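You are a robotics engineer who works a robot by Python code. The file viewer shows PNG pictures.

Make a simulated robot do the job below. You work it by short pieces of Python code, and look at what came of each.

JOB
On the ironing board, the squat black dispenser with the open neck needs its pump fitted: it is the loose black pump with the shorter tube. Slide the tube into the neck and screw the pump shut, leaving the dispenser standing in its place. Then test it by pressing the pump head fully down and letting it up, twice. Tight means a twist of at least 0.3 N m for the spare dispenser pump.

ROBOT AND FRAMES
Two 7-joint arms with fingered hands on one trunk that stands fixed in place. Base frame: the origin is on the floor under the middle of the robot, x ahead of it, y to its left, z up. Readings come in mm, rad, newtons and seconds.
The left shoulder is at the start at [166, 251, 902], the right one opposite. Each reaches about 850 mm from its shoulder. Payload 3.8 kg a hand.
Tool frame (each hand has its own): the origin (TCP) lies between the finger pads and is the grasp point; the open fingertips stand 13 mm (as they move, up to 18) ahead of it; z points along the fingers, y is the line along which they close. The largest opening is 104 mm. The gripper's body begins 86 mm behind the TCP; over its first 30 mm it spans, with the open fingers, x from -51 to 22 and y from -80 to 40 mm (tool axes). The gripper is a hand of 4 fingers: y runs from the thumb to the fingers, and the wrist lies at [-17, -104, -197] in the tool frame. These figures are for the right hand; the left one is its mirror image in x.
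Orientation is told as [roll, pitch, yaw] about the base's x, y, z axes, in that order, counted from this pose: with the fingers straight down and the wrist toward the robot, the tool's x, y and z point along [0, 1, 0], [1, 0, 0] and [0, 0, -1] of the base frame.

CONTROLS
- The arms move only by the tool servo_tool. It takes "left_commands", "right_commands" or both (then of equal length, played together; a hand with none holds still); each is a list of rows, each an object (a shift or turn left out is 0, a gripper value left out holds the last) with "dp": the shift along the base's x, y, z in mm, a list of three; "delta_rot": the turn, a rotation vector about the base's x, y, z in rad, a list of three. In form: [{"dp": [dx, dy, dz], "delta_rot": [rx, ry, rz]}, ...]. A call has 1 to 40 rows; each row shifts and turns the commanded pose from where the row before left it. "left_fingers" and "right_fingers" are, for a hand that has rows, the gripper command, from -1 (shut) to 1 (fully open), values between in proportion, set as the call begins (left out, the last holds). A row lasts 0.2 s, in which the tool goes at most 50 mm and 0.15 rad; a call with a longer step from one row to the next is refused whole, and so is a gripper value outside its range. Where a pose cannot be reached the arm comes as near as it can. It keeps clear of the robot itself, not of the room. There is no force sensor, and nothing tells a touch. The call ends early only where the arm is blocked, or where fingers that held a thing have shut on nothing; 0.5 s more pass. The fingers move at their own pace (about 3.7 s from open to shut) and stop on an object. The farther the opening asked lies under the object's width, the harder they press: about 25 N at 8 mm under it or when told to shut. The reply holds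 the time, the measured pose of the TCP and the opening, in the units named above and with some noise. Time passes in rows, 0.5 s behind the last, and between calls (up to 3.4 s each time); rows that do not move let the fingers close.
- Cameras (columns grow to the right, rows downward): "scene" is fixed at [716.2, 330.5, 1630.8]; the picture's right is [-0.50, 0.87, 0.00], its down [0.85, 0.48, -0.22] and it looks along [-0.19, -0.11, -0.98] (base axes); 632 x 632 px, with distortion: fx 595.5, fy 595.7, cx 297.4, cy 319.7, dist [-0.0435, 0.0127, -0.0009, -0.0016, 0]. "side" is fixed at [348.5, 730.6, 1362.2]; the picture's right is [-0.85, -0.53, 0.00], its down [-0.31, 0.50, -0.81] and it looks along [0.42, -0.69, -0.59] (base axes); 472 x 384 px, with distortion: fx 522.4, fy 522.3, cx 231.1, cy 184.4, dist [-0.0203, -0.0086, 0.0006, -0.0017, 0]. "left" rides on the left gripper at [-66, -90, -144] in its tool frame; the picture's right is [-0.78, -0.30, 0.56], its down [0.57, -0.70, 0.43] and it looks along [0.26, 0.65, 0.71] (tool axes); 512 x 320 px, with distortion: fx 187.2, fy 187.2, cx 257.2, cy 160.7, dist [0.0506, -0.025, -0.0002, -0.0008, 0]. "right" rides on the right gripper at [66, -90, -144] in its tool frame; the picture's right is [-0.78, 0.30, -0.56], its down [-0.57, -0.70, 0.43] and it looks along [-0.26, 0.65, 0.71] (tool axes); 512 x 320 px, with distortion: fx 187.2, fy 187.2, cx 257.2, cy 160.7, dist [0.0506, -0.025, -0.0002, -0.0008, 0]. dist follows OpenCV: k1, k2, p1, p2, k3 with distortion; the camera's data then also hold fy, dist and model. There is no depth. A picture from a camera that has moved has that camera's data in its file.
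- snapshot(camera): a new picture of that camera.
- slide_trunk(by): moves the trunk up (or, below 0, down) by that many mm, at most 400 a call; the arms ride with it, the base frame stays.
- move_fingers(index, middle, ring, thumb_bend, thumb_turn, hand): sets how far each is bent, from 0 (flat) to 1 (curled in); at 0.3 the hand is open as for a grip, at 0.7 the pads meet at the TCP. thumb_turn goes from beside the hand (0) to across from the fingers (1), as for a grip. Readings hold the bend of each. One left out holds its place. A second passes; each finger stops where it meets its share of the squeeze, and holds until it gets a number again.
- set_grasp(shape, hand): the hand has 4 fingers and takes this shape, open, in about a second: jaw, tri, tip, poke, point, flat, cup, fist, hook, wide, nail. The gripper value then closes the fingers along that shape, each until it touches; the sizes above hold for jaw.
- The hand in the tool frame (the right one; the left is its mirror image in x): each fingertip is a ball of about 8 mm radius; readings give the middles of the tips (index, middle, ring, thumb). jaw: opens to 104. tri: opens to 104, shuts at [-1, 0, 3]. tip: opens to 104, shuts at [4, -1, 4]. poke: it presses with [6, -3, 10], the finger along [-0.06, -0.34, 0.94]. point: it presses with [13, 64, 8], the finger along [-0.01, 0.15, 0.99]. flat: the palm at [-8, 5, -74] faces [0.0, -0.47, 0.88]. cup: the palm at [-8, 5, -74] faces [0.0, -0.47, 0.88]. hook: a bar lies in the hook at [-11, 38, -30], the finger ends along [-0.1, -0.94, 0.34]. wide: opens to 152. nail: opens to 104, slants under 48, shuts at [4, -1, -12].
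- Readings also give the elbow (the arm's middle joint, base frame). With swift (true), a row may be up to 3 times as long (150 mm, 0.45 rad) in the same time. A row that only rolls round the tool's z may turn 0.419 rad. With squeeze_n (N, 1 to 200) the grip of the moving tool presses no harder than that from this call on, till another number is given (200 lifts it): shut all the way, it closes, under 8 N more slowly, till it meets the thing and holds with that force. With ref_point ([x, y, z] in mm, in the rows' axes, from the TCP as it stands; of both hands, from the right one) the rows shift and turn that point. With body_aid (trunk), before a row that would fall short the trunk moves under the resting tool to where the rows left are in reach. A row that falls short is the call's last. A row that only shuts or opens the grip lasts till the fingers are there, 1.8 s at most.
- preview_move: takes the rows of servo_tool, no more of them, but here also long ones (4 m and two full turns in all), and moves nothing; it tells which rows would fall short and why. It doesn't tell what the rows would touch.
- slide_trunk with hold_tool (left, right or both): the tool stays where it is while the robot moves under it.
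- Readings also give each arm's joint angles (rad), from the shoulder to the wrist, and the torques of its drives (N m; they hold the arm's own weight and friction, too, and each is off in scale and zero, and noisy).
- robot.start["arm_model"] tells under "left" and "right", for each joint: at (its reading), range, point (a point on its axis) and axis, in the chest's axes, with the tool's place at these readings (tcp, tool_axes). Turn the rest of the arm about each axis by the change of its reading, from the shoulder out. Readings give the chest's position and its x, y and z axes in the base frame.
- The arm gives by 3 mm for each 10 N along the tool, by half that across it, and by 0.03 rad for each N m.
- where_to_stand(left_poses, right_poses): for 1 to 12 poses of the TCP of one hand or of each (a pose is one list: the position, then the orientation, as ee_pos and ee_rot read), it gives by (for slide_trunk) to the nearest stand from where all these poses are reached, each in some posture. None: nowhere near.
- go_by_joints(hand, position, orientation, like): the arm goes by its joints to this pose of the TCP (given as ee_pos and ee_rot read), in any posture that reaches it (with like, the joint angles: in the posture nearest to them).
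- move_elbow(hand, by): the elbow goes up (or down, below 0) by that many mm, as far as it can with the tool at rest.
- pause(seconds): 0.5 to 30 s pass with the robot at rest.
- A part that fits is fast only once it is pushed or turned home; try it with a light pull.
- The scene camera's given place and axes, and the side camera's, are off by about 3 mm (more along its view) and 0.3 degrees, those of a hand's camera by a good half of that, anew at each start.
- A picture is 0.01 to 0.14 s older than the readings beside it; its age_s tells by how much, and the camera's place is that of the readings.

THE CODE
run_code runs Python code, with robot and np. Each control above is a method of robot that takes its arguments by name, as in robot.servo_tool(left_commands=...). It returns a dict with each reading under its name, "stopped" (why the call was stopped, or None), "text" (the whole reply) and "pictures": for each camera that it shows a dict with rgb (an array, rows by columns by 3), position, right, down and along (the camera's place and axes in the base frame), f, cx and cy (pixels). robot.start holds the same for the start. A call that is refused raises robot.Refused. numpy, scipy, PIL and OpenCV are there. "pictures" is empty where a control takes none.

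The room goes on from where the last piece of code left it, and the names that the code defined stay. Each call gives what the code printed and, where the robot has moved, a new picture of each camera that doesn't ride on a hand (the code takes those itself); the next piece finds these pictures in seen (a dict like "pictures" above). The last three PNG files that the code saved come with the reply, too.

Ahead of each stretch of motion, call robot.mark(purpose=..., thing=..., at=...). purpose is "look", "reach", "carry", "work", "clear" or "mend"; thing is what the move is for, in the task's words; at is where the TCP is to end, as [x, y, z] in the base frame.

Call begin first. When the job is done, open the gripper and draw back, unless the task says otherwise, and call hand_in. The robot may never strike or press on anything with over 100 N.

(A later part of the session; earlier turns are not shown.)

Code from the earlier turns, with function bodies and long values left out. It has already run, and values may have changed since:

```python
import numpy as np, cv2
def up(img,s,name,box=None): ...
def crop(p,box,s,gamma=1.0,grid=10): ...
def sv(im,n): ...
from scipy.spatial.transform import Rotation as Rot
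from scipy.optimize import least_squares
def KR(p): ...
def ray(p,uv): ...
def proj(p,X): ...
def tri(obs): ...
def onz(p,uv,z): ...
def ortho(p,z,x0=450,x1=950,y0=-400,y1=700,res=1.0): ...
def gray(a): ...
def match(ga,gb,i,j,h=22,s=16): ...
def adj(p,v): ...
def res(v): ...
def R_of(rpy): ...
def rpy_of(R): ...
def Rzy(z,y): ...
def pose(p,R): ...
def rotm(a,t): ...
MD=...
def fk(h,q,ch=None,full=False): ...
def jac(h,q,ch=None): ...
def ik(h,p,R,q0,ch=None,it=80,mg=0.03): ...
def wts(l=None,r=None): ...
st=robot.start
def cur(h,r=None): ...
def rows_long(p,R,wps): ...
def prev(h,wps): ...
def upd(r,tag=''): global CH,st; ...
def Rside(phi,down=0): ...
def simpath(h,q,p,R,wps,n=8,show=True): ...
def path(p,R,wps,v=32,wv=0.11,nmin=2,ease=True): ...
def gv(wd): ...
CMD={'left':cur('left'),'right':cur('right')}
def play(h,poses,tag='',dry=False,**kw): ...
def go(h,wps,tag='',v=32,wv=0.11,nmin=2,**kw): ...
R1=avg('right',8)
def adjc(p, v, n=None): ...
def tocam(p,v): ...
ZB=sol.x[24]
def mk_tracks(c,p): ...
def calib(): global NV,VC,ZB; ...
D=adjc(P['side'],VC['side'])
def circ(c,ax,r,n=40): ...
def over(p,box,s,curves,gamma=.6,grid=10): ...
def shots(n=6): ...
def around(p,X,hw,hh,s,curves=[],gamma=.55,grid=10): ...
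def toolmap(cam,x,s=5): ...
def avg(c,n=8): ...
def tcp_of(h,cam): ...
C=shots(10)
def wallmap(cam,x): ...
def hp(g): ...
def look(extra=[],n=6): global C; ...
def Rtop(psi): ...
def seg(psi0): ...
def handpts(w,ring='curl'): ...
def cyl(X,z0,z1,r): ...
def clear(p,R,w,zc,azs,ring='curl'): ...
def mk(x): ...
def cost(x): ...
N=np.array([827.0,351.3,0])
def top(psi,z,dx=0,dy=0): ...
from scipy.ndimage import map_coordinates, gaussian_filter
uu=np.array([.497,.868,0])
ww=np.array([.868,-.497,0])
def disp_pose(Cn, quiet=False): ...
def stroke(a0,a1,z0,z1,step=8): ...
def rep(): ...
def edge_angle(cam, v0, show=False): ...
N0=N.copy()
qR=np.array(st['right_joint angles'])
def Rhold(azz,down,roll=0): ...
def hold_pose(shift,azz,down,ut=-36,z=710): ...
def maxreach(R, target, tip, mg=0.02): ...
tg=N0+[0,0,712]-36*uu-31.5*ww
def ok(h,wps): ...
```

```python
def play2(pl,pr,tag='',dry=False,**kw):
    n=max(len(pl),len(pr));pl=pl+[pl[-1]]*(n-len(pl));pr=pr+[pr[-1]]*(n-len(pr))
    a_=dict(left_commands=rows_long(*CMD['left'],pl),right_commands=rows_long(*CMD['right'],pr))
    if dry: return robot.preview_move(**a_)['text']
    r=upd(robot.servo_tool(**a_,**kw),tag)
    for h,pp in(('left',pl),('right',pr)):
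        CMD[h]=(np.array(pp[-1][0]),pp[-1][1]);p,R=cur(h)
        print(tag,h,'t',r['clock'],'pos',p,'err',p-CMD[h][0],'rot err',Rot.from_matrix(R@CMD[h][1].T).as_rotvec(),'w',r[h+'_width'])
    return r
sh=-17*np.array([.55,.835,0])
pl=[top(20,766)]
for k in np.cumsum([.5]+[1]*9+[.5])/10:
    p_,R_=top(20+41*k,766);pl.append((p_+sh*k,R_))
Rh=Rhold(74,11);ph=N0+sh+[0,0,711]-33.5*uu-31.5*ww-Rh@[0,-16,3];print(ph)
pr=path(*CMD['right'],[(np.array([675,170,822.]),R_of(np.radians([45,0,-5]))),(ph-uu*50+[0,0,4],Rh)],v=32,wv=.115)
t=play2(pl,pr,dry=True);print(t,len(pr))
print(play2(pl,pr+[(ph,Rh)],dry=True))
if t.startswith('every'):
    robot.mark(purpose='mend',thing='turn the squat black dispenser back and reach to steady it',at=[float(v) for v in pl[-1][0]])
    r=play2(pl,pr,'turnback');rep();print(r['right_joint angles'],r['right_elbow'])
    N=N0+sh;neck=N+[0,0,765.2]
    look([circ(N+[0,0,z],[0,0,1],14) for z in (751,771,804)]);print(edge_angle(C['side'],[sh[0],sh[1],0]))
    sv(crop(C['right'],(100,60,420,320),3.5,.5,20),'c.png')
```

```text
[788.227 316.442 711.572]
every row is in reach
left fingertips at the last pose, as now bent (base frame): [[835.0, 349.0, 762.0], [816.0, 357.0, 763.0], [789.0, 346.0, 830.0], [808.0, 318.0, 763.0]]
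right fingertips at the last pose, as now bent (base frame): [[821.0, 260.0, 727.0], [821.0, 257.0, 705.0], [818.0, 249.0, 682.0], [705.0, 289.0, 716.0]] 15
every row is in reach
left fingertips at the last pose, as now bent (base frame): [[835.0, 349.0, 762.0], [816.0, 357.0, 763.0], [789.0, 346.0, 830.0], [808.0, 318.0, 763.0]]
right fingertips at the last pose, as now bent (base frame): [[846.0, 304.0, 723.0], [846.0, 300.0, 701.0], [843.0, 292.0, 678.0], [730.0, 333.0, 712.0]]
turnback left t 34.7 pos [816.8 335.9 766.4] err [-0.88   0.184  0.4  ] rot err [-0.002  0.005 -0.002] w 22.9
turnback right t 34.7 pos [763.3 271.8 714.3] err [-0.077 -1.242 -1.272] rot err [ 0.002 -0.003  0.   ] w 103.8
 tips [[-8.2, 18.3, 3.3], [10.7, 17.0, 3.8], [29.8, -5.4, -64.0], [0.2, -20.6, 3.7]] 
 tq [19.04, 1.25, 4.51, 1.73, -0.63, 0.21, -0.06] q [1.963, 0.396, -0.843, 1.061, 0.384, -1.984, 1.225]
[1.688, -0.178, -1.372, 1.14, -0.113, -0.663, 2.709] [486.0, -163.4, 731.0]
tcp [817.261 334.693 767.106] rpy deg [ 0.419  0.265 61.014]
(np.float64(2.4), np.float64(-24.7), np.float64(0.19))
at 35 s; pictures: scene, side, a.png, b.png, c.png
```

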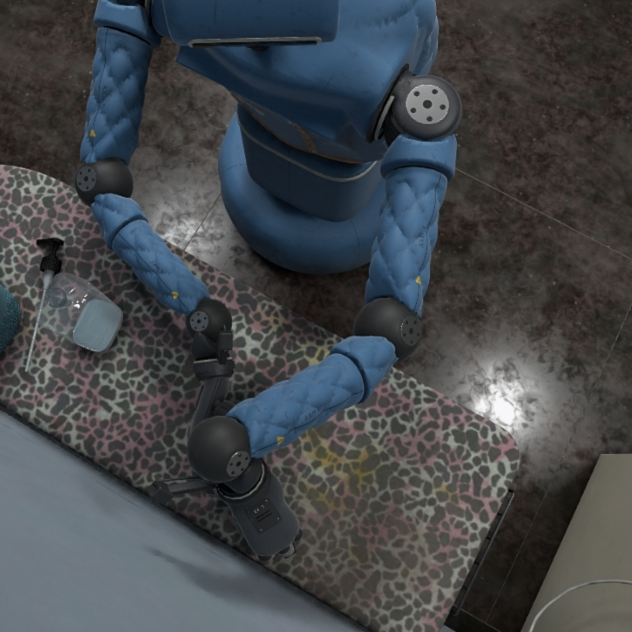

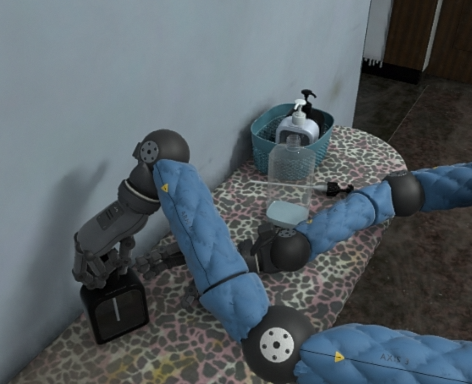

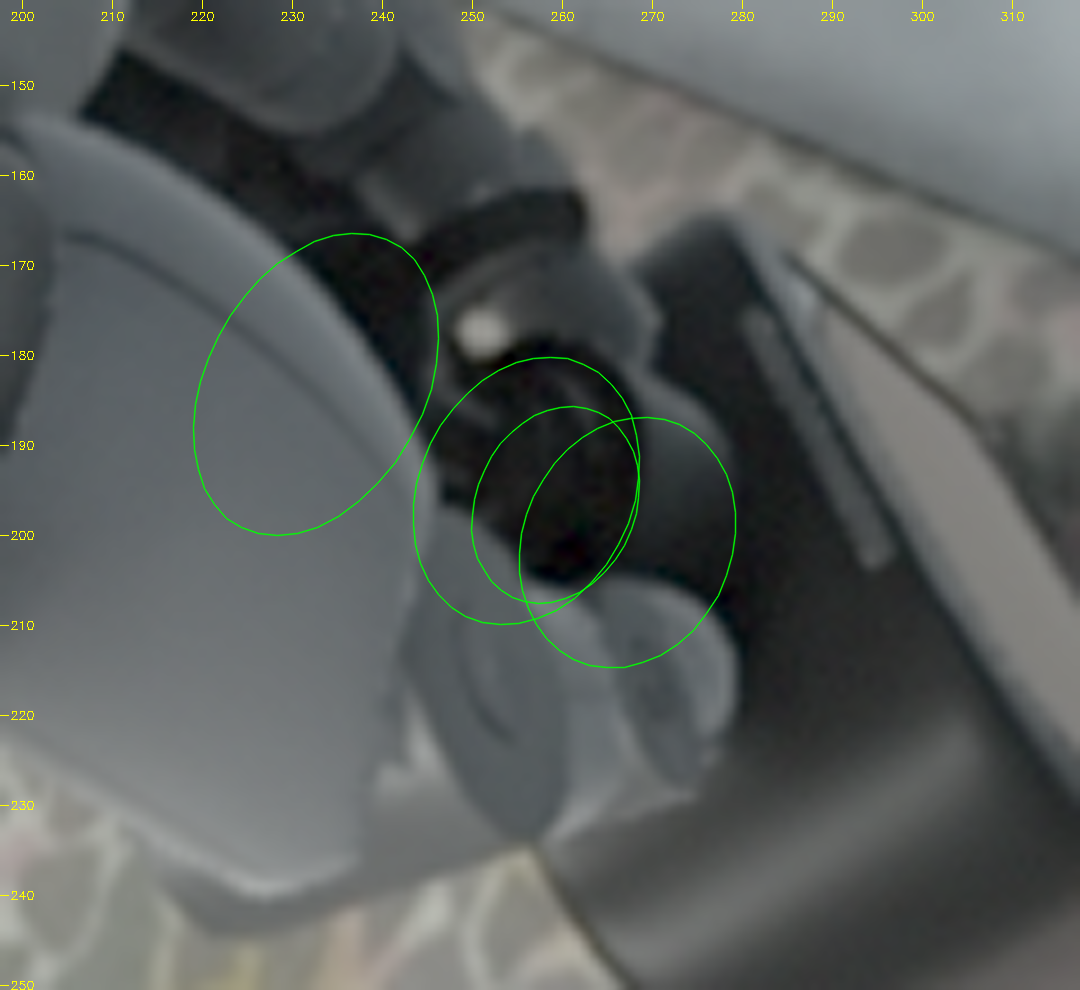

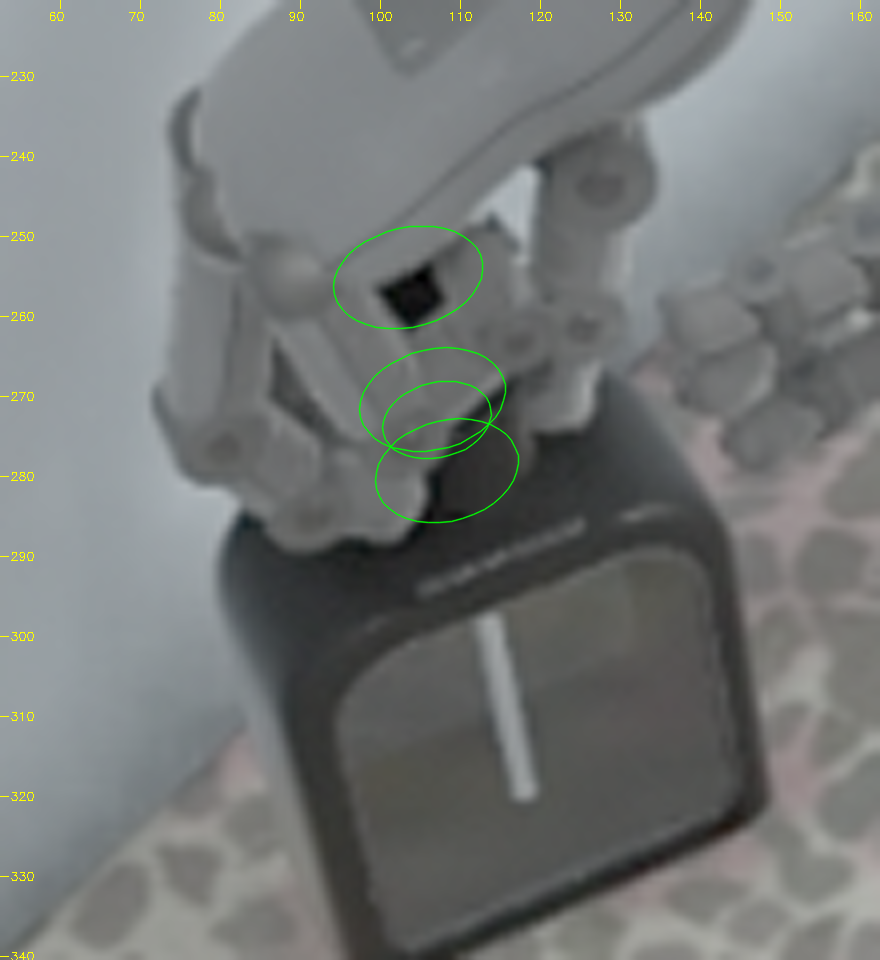

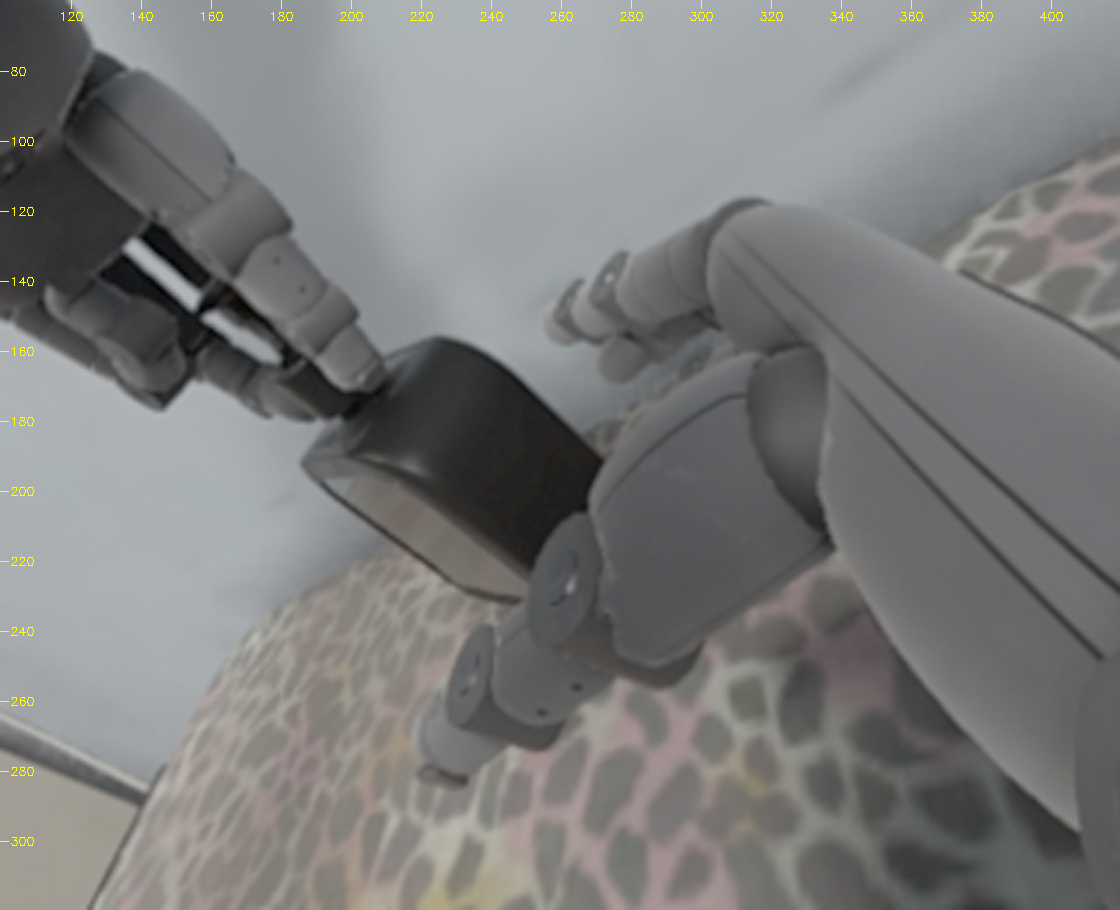

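```python
robot.mark(purpose='reach',thing='squat black dispenser, to steady it',at=[float(v) for v in ph])
r=go('right',[(ph+[-.5,1,0],Rh)],'hold-in',v=14,squeeze_n=18);print(r['right_joint angles'],r['right_joint torques'])
r=upd(robot.move_fingers(index=.5,middle=.5,ring=.5,thumb_bend=.76,hand='right'),'pinch');print(r['text'])
def look2(n=6):
    global C
    C=shots(n);cv=[circ(N+[0,0,z],[0,0,1],14) for z in (751,771,804)]
    sv(around(C['left'],neck,70,60,8,cv,.45),'a.png');sv(around(C['side'],neck+[-10,-10,-20],60,60,8,cv,.45),'b.png');sv(around(C['right'],neck+[0,0,-10],70,60,8,cv,.45),'c.png')
    print('disp angle, face',edge_angle(C['side'],[*(N-N0)[:2],0]))
look2()
```

```text
hold-in t 36.5 pos [789.6 316.1 709.9] err [ 1.873 -1.342 -1.672] rot err [ 0.003 -0.003 -0.001] w 103.8
[1.838, -0.4, -1.599, 0.709, -0.099, -0.483, 3.004] [16.4, -2.67, 4.98, 0.83, -0.51, -0.17, -0.11]
clock: 37.8
left_ee_pos: [816.6, 336.4, 767.3]
left_ee_rot: [0.006, 0.005, 1.062]
left_width: 22.3
left_shape: tri
left_bend: [0.61, 0.63, 1.0, 0.61, 1.0]
left_fingertips: [[-8.2, 18.3, 3.3], [10.7, 17.0, 3.8], [29.8, -5.4, -64.0], [0.2, -20.6, 3.7]]
left_joint angles: [1.965, 0.394, -0.843, 1.058, 0.382, -1.983, 1.223]
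left_joint torques: [18.49, 0.12, 4.26, 1.42, -0.19, -0.08, -0.12]
left_elbow: [502.5, 353.3, 829.5]
right_ee_pos: [789.2, 316.1, 709.8]
right_ee_rot: [1.38, -0.005, -0.282]
right_width: 54.0
right_shape: fingers
right_bend: [0.38, 0.42, 0.44, 0.67, 0.97]
right_fingertips: [[10.2, 47.9, 5.3], [-11.6, 43.9, 4.8], [-32.9, 41.6, 1.9], [6.0, -20.5, 5.0]]
right_joint angles: [1.836, -0.4, -1.599, 0.712, -0.103, -0.485, 3.002]
right_joint torques: [16.15, -3.23, 5.78, 1.78, -0.77, -0.12, 0.07]
right_elbow: [474.3, -97.7, 773.5]
trunk travel left (down, up): [0.0, 756.0]
chest position: [183.4, 1.3, 848.9]
chest axes: [[0.8777, -0.0007, -0.4793], [0.0, 1.0, -0.0013], [0.4793, 0.0011, 0.8777]]
disp angle, face (np.float64(-3.3), np.float64(-28.6), np.float64(0.35))
at 38 s; pictures: scene, side, a.png, b.png, c.png
```

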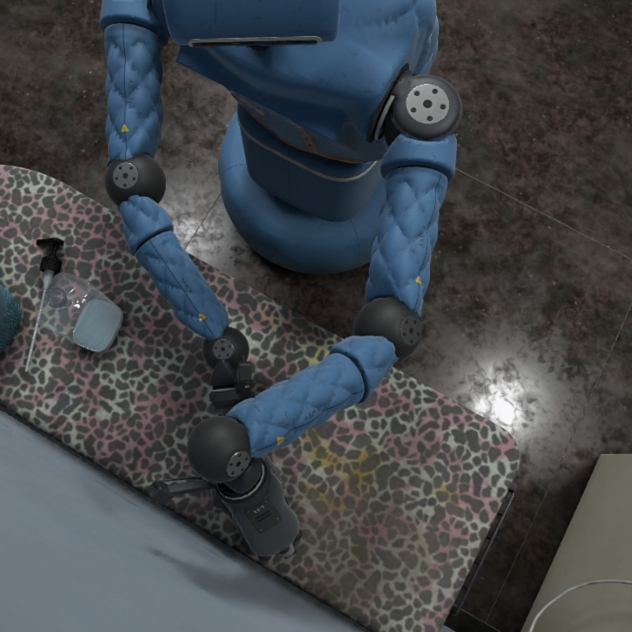

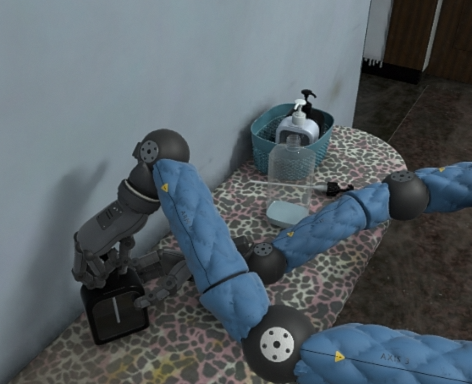

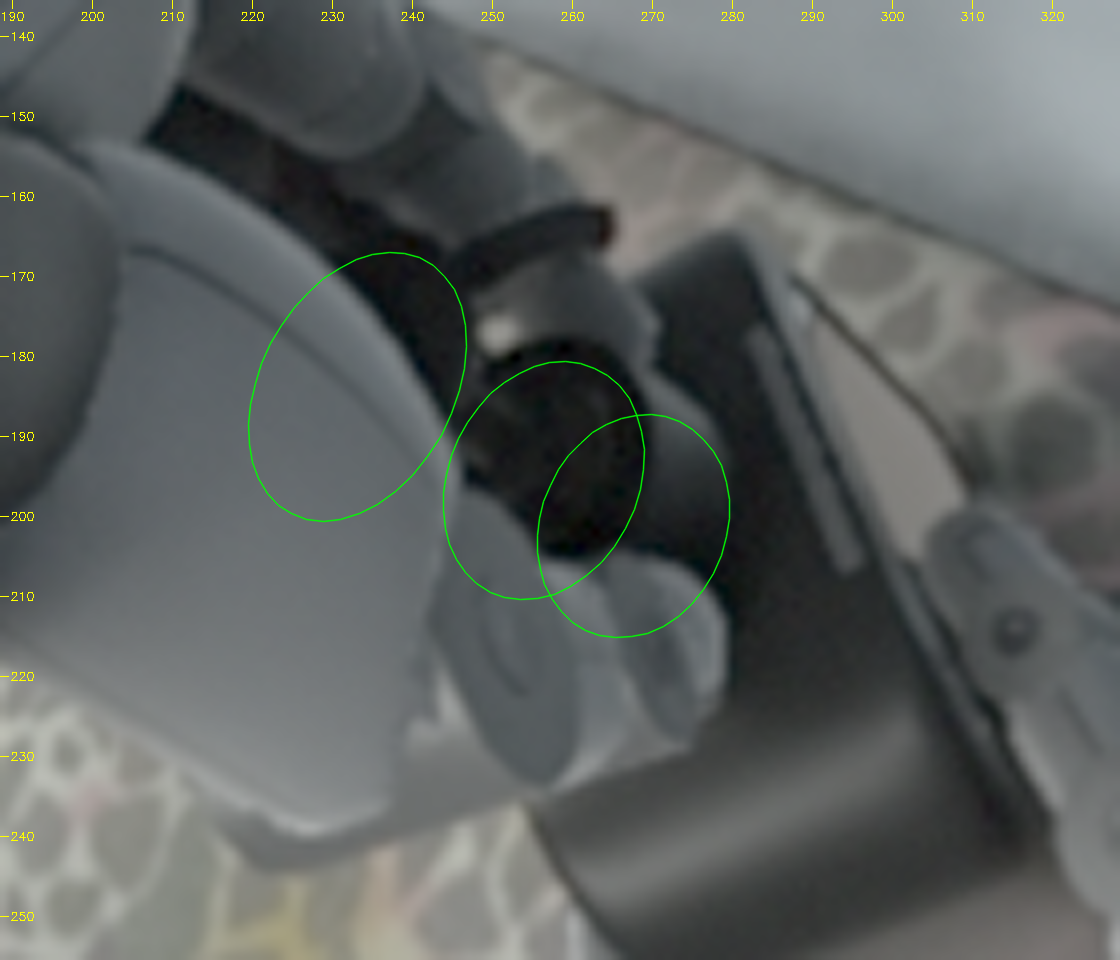

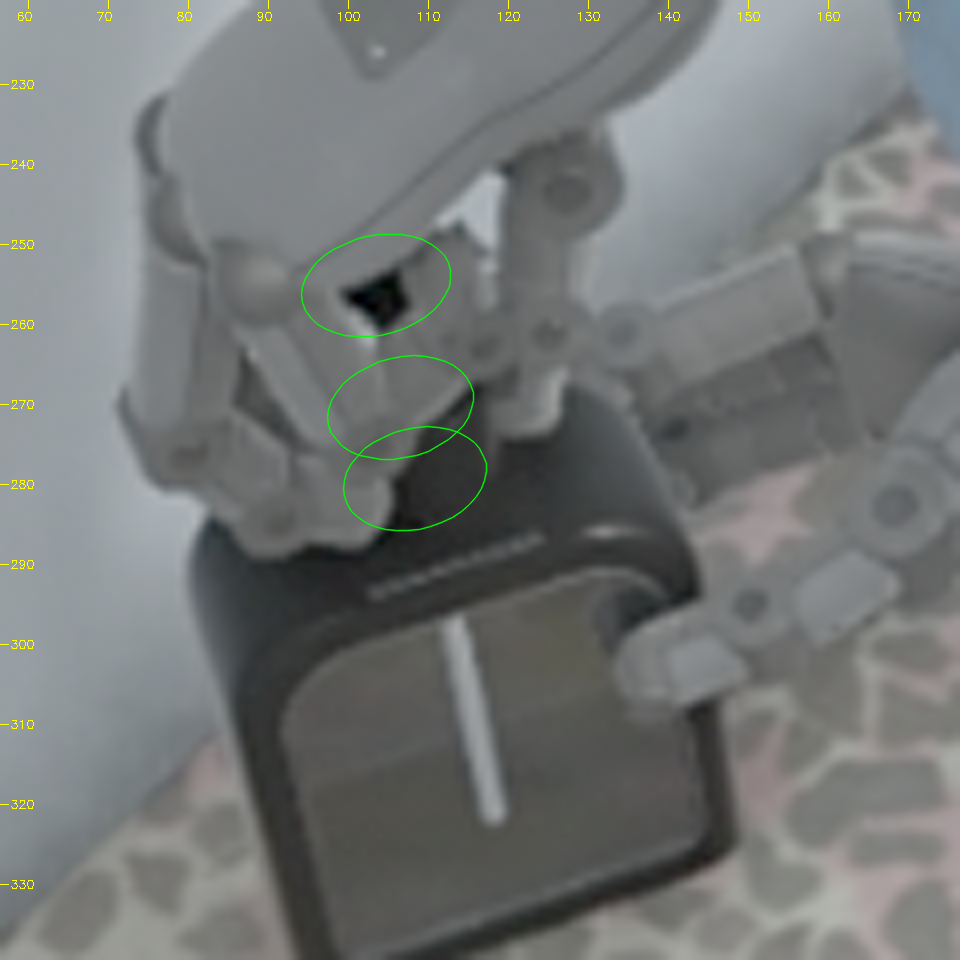

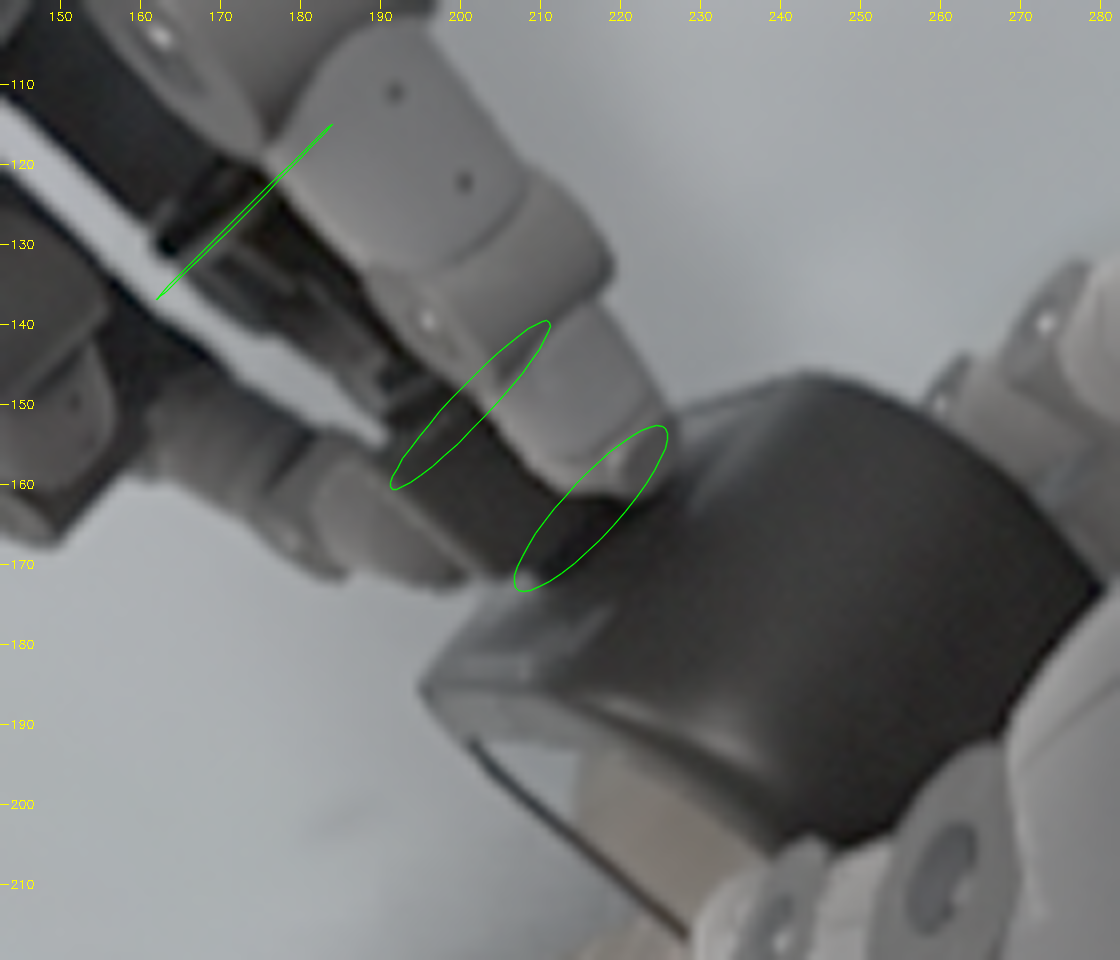

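```python
robot.mark(purpose='mend',thing='squat black dispenser, let it stand flat in the pinch',at=[float(v) for v in ph])
r=upd(robot.move_fingers(ring=.33,hand='right'),'ring off');print(r['right_bend'],r['right_fingertips'],r['right_joint torques'],r['left_ee_pos']);rep()
look2()
```

```text
[0.38, 0.41, 0.34, 0.68, 0.97] [[10.2, 47.9, 5.3], [-11.6, 43.9, 4.8], [-33.8, 53.7, 1.5], [5.3, -20.2, 5.7]] [17.1, -2.85, 5.39, 0.6, -0.65, -0.24, 0.08] [816.5, 336.3, 767.2]
 tips [[-8.2, 18.3, 3.3], [10.7, 17.0, 3.8], [29.8, -5.4, -64.0], [0.2, -20.6, 3.7]] 
 tq [18.04, -0.06, 4.15, 1.65, -0.2, -0.24, -0.08] q [1.965, 0.394, -0.843, 1.056, 0.382, -1.983, 1.223]
disp angle, face (np.float64(-3.1), np.float64(-28.5), np.float64(0.3))
at 39 s; pictures: scene, side, a.png, b.png, c.png
```

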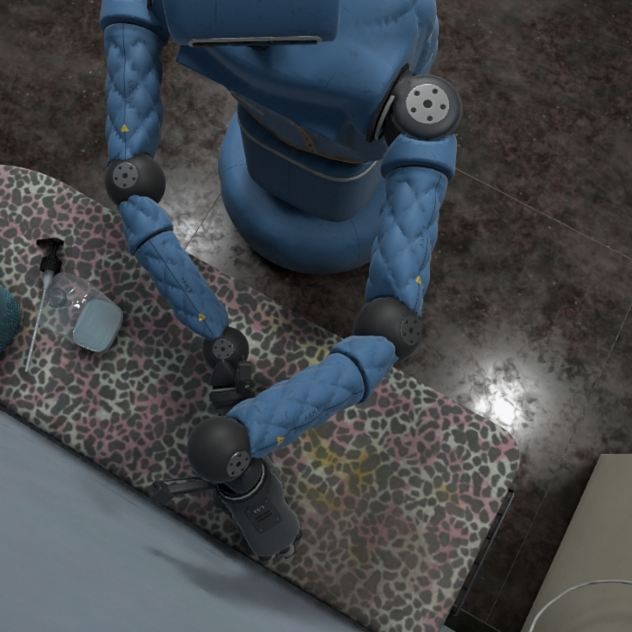

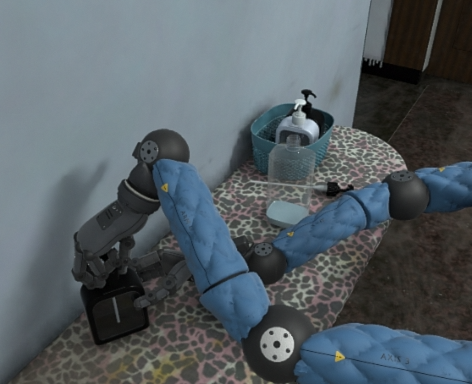

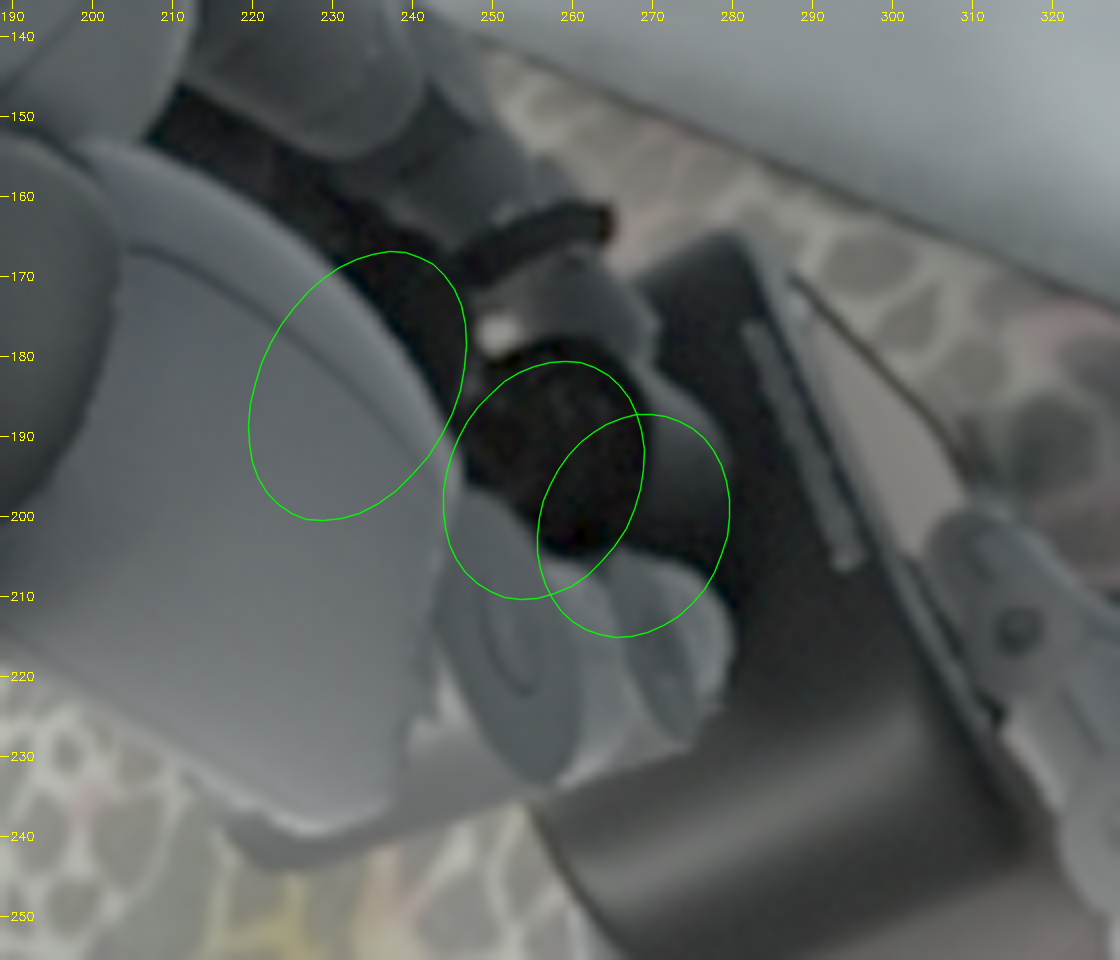

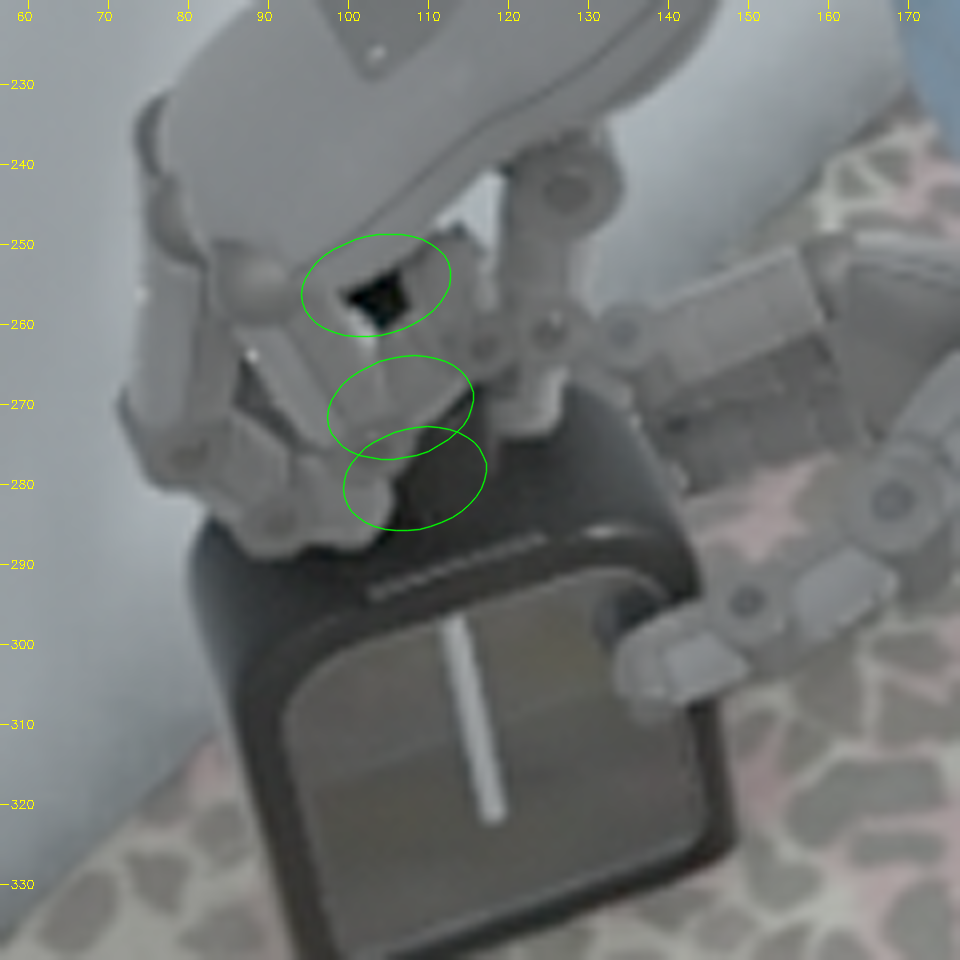

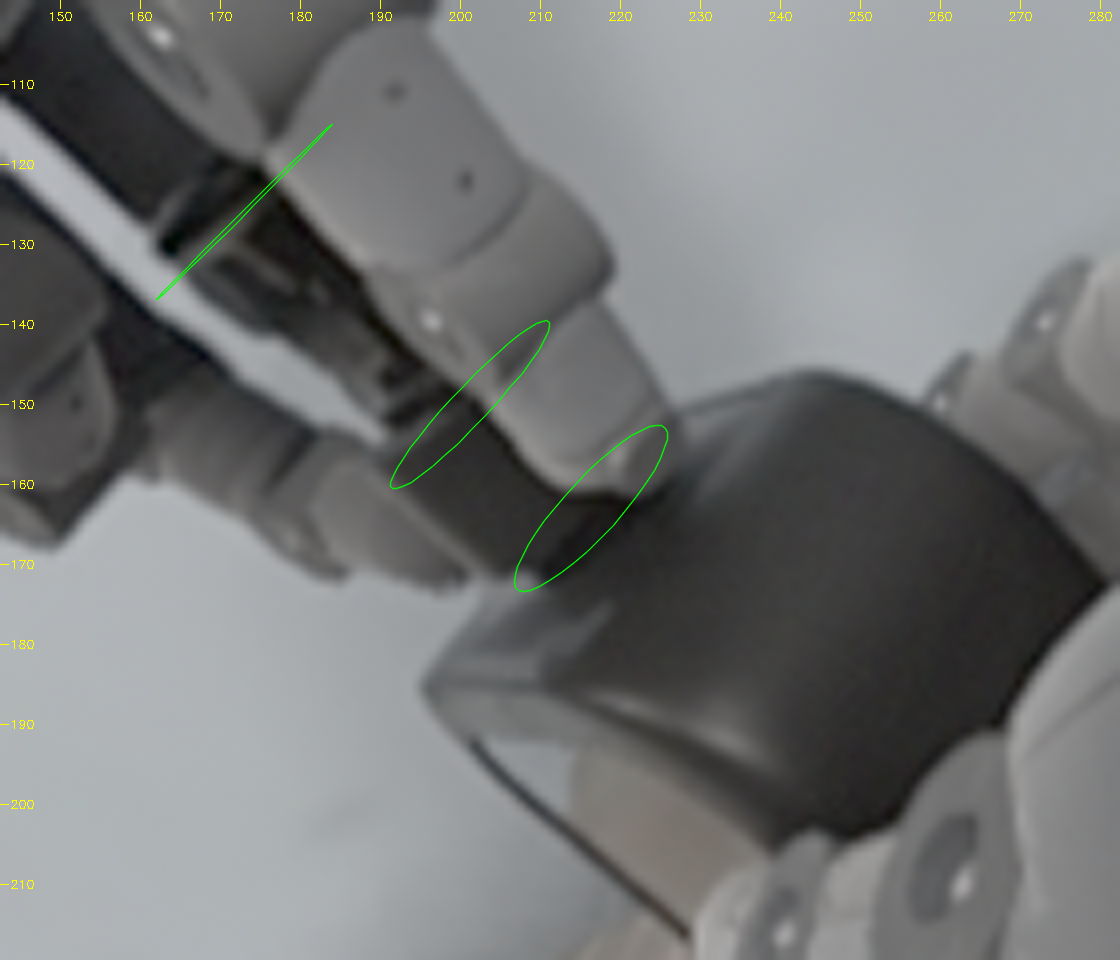

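```python
Rz=rotm([0,0,1],np.radians(-3.8));u_=Rz@uu;w_=Rz@ww
piv=N+17*w_+[0,0,ZB];Rt=rotm(u_,np.radians(-2.4));print('top moves by',Rt@[0,0,121]-[0,0,121],w_)
pr0,Rr0=CMD['right'];prn=(piv+Rt@(pr0-piv),Rt@Rr0);print(prn[0]-pr0)
pr=path(pr0,Rr0,[prn],nmin=2,ease=False)
Nold=N.copy();N=N-5.2*w_;neck=N+[0,0,765.2]
pl=path(*CMD['left'],[top(61,765)],nmin=2,ease=False)+stroke(61,25,765,764)
t=play2(pl,pr,dry=True);print(t)
if t.startswith('every'):
    robot.mark(purpose='work',thing='screw the pump shut',at=[float(v) for v in pl[-1][0]])
    r=play2(pl,pr,'turn1b');rep();print(r['right_fingertips'],r['right_joint torques'])
    look2()
```

```text
top moves by [-4.222  2.804 -0.106] [ 0.833 -0.553  0.   ]
[-2.463  1.636 -1.363]
every row is in reach
left fingertips at the last pose, as now bent (base frame): [[833.0, 340.0, 760.0], [824.0, 356.0, 761.0], [795.0, 364.0, 828.0], [794.0, 330.0, 761.0]]
right fingertips at the last pose, as now bent (base frame): [[832.0, 311.0, 722.0], [828.0, 308.0, 701.0], [836.0, 298.0, 679.0], [767.0, 329.0, 715.0]]
turn1b left t 40.7 pos [811.2 339.3 765.5] err [-1.326  0.459  1.5  ] rot err [ 0.002 -0.     0.001] w 22.3
turn1b right t 40.7 pos [785.1 317.7 709.7] err [-0.164 -1.377 -0.509] rot err [0.008 0.011 0.002] w 53.9
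 tips [[-8.2, 18.3, 3.3], [10.7, 17.0, 3.8], [29.8, -5.4, -64.0], [0.2, -20.6, 3.7]] 
 tq [15.8, 1.91, 4.52, 1.42, 0.08, -0.28, -0.2] q [1.868, 0.59, -0.77, 1.319, 0.642, -1.745, 0.763]
[[10.2, 47.9, 5.3], [-11.0, 44.6, 4.7], [-33.8, 53.7, 1.5], [5.4, -19.1, 4.6]] [17.59, -1.71, 6.04, 0.06, -0.61, -0.68, 0.05]
disp angle, face (np.float64(-2.7), np.float64(-24.9), np.float64(0.33))
at 41 s; pictures: scene, side, a.png, b.png, c.png
```

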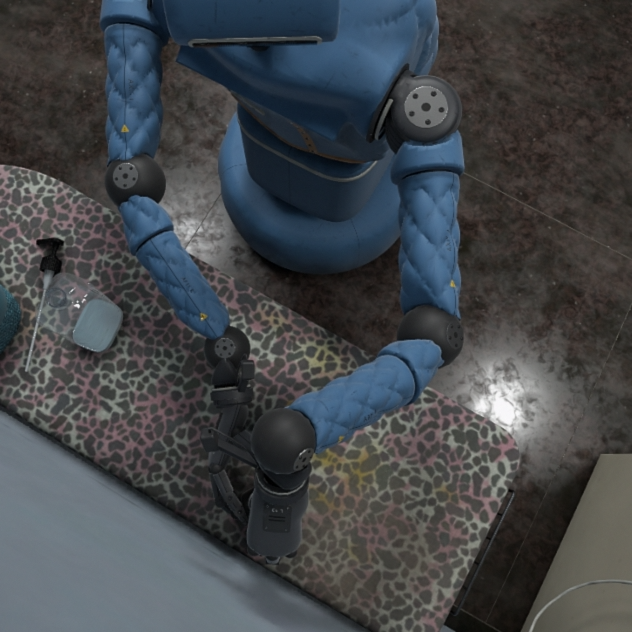

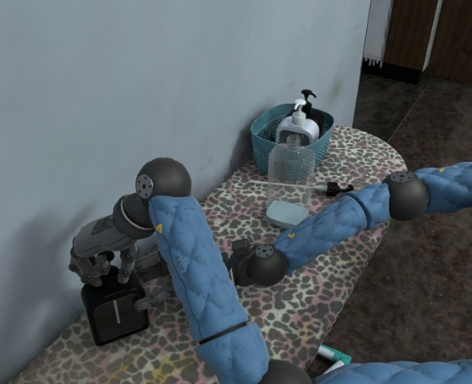

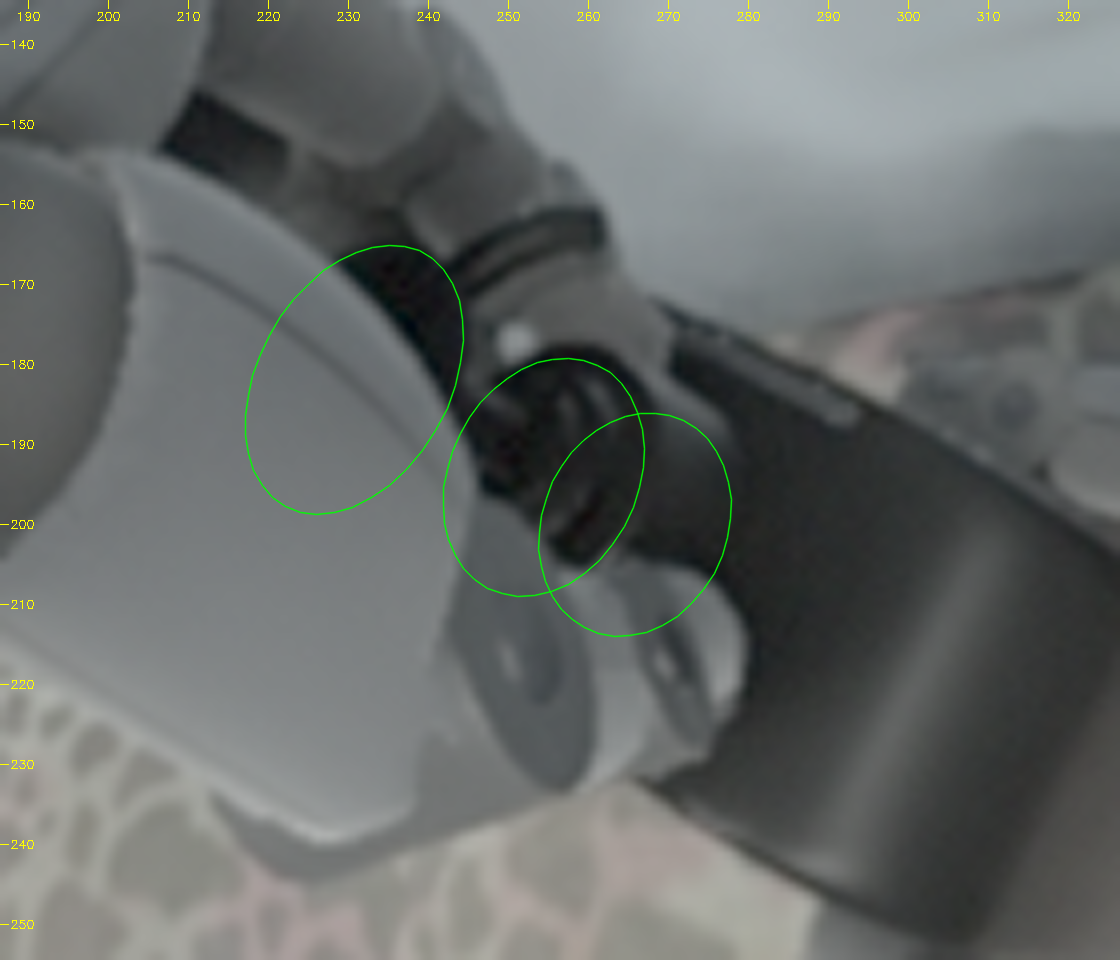

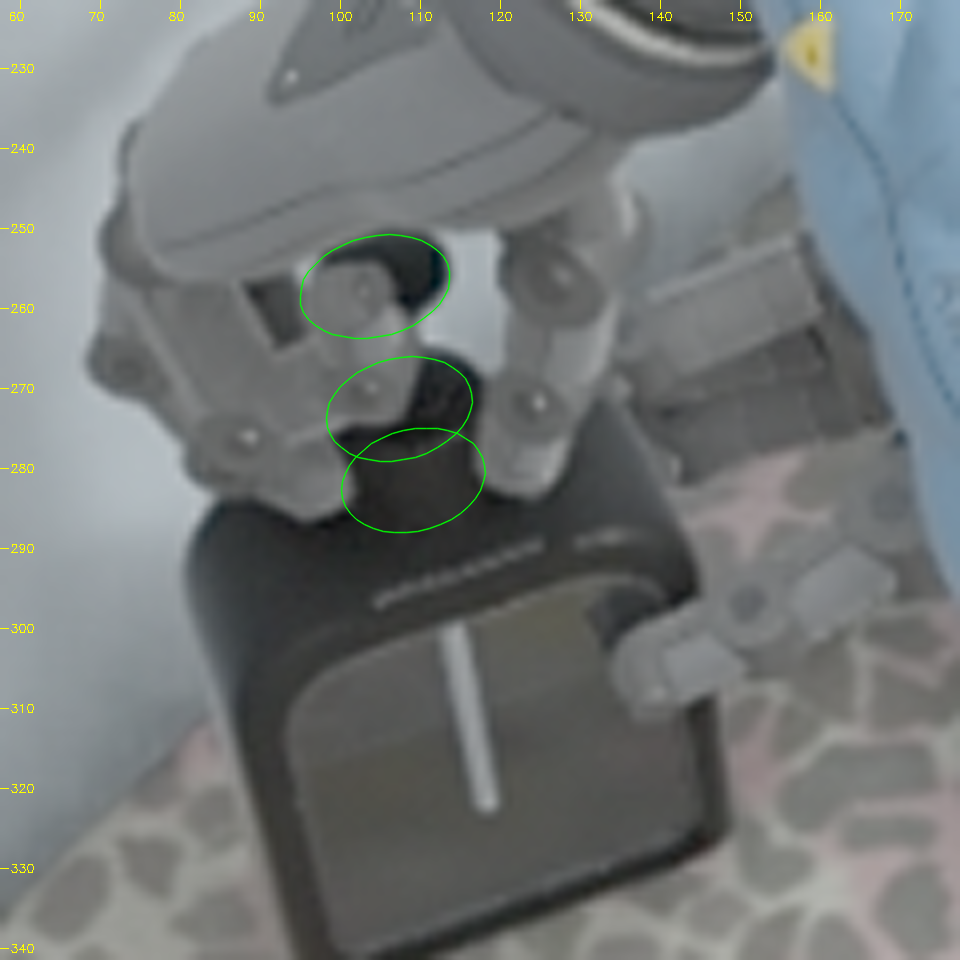

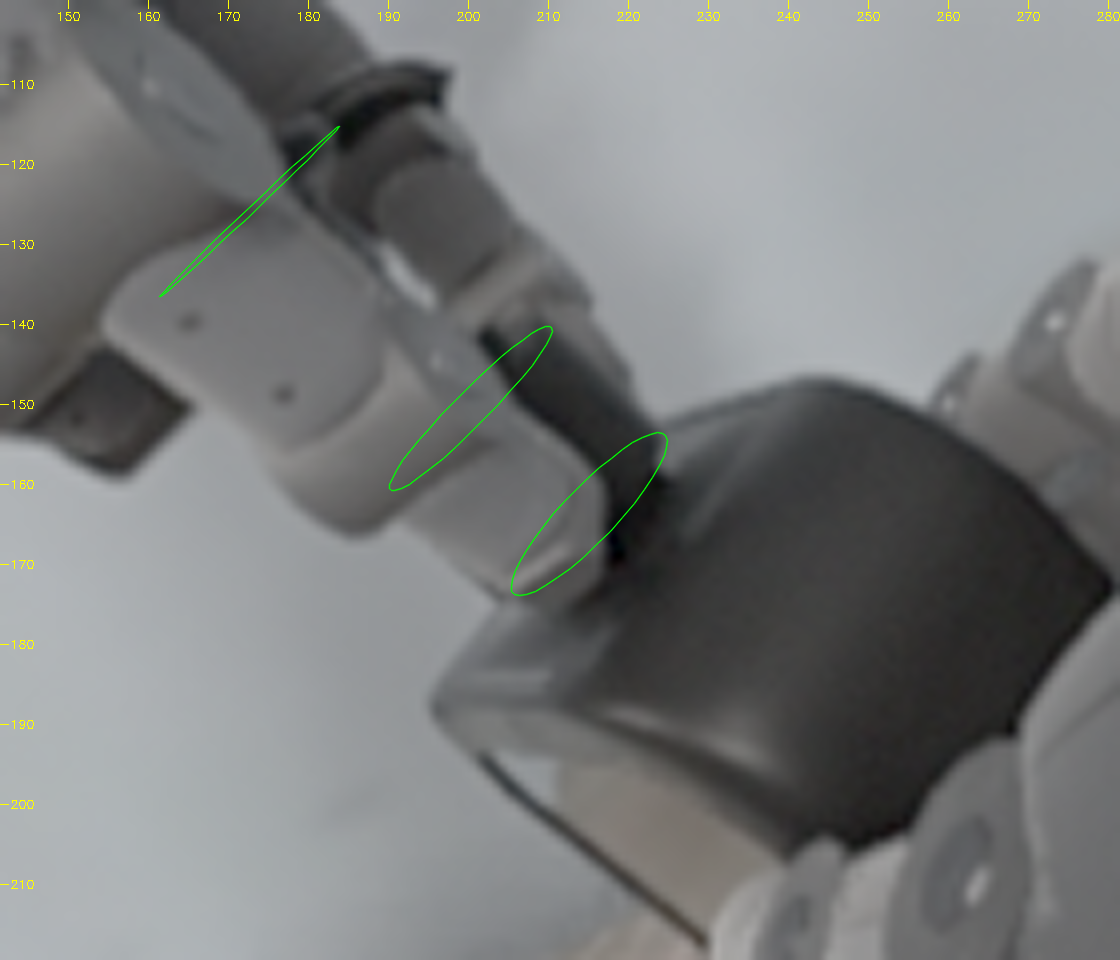

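```python
N=N+[-.3,0,0];neck=N+[0,0,765.2]
pl=stroke(25,-46,764,763.3,step=9)
t=play('left',pl,dry=True);print(t)
if t.startswith('every'):
    r=play('left',pl,'turn1c');rep();print(r['right_fingertips'],r['right_joint torques'])
    look2()
```

```text
every row is in reach
left fingertips at the last pose, as now bent (base frame): [[818.0, 320.0, 759.0], [831.0, 335.0, 760.0], [829.0, 365.0, 827.0], [797.0, 355.0, 760.0]]
turn1c t 42.9 pos [812.  340.  764.7] err [ 0.32 -0.36  1.4 ] rot err [-0.004 -0.003 -0.001] w 22.4
 tips [[-8.2, 18.3, 3.3], [10.7, 17.0, 3.8], [29.8, -5.4, -64.0], [0.2, -20.6, 3.7]] 
 tq [16.66, 1.53, 3.07, 1.78, 0.14, -0.41, -0.13] q [1.943, 0.564, -0.613, 0.85, 1.258, -1.609, -0.66]
[[10.2, 47.9, 5.3], [-11.0, 44.6, 4.7], [-33.8, 53.7, 1.5], [5.4, -19.1, 4.6]] [16.96, -1.96, 5.79, -0.27, -0.69, -0.63, 0.13]
disp angle, face (np.float64(-2.6), np.float64(-24.6), np.float64(0.34))
at 43 s; pictures: scene, side, a.png, b.png, c.png
```

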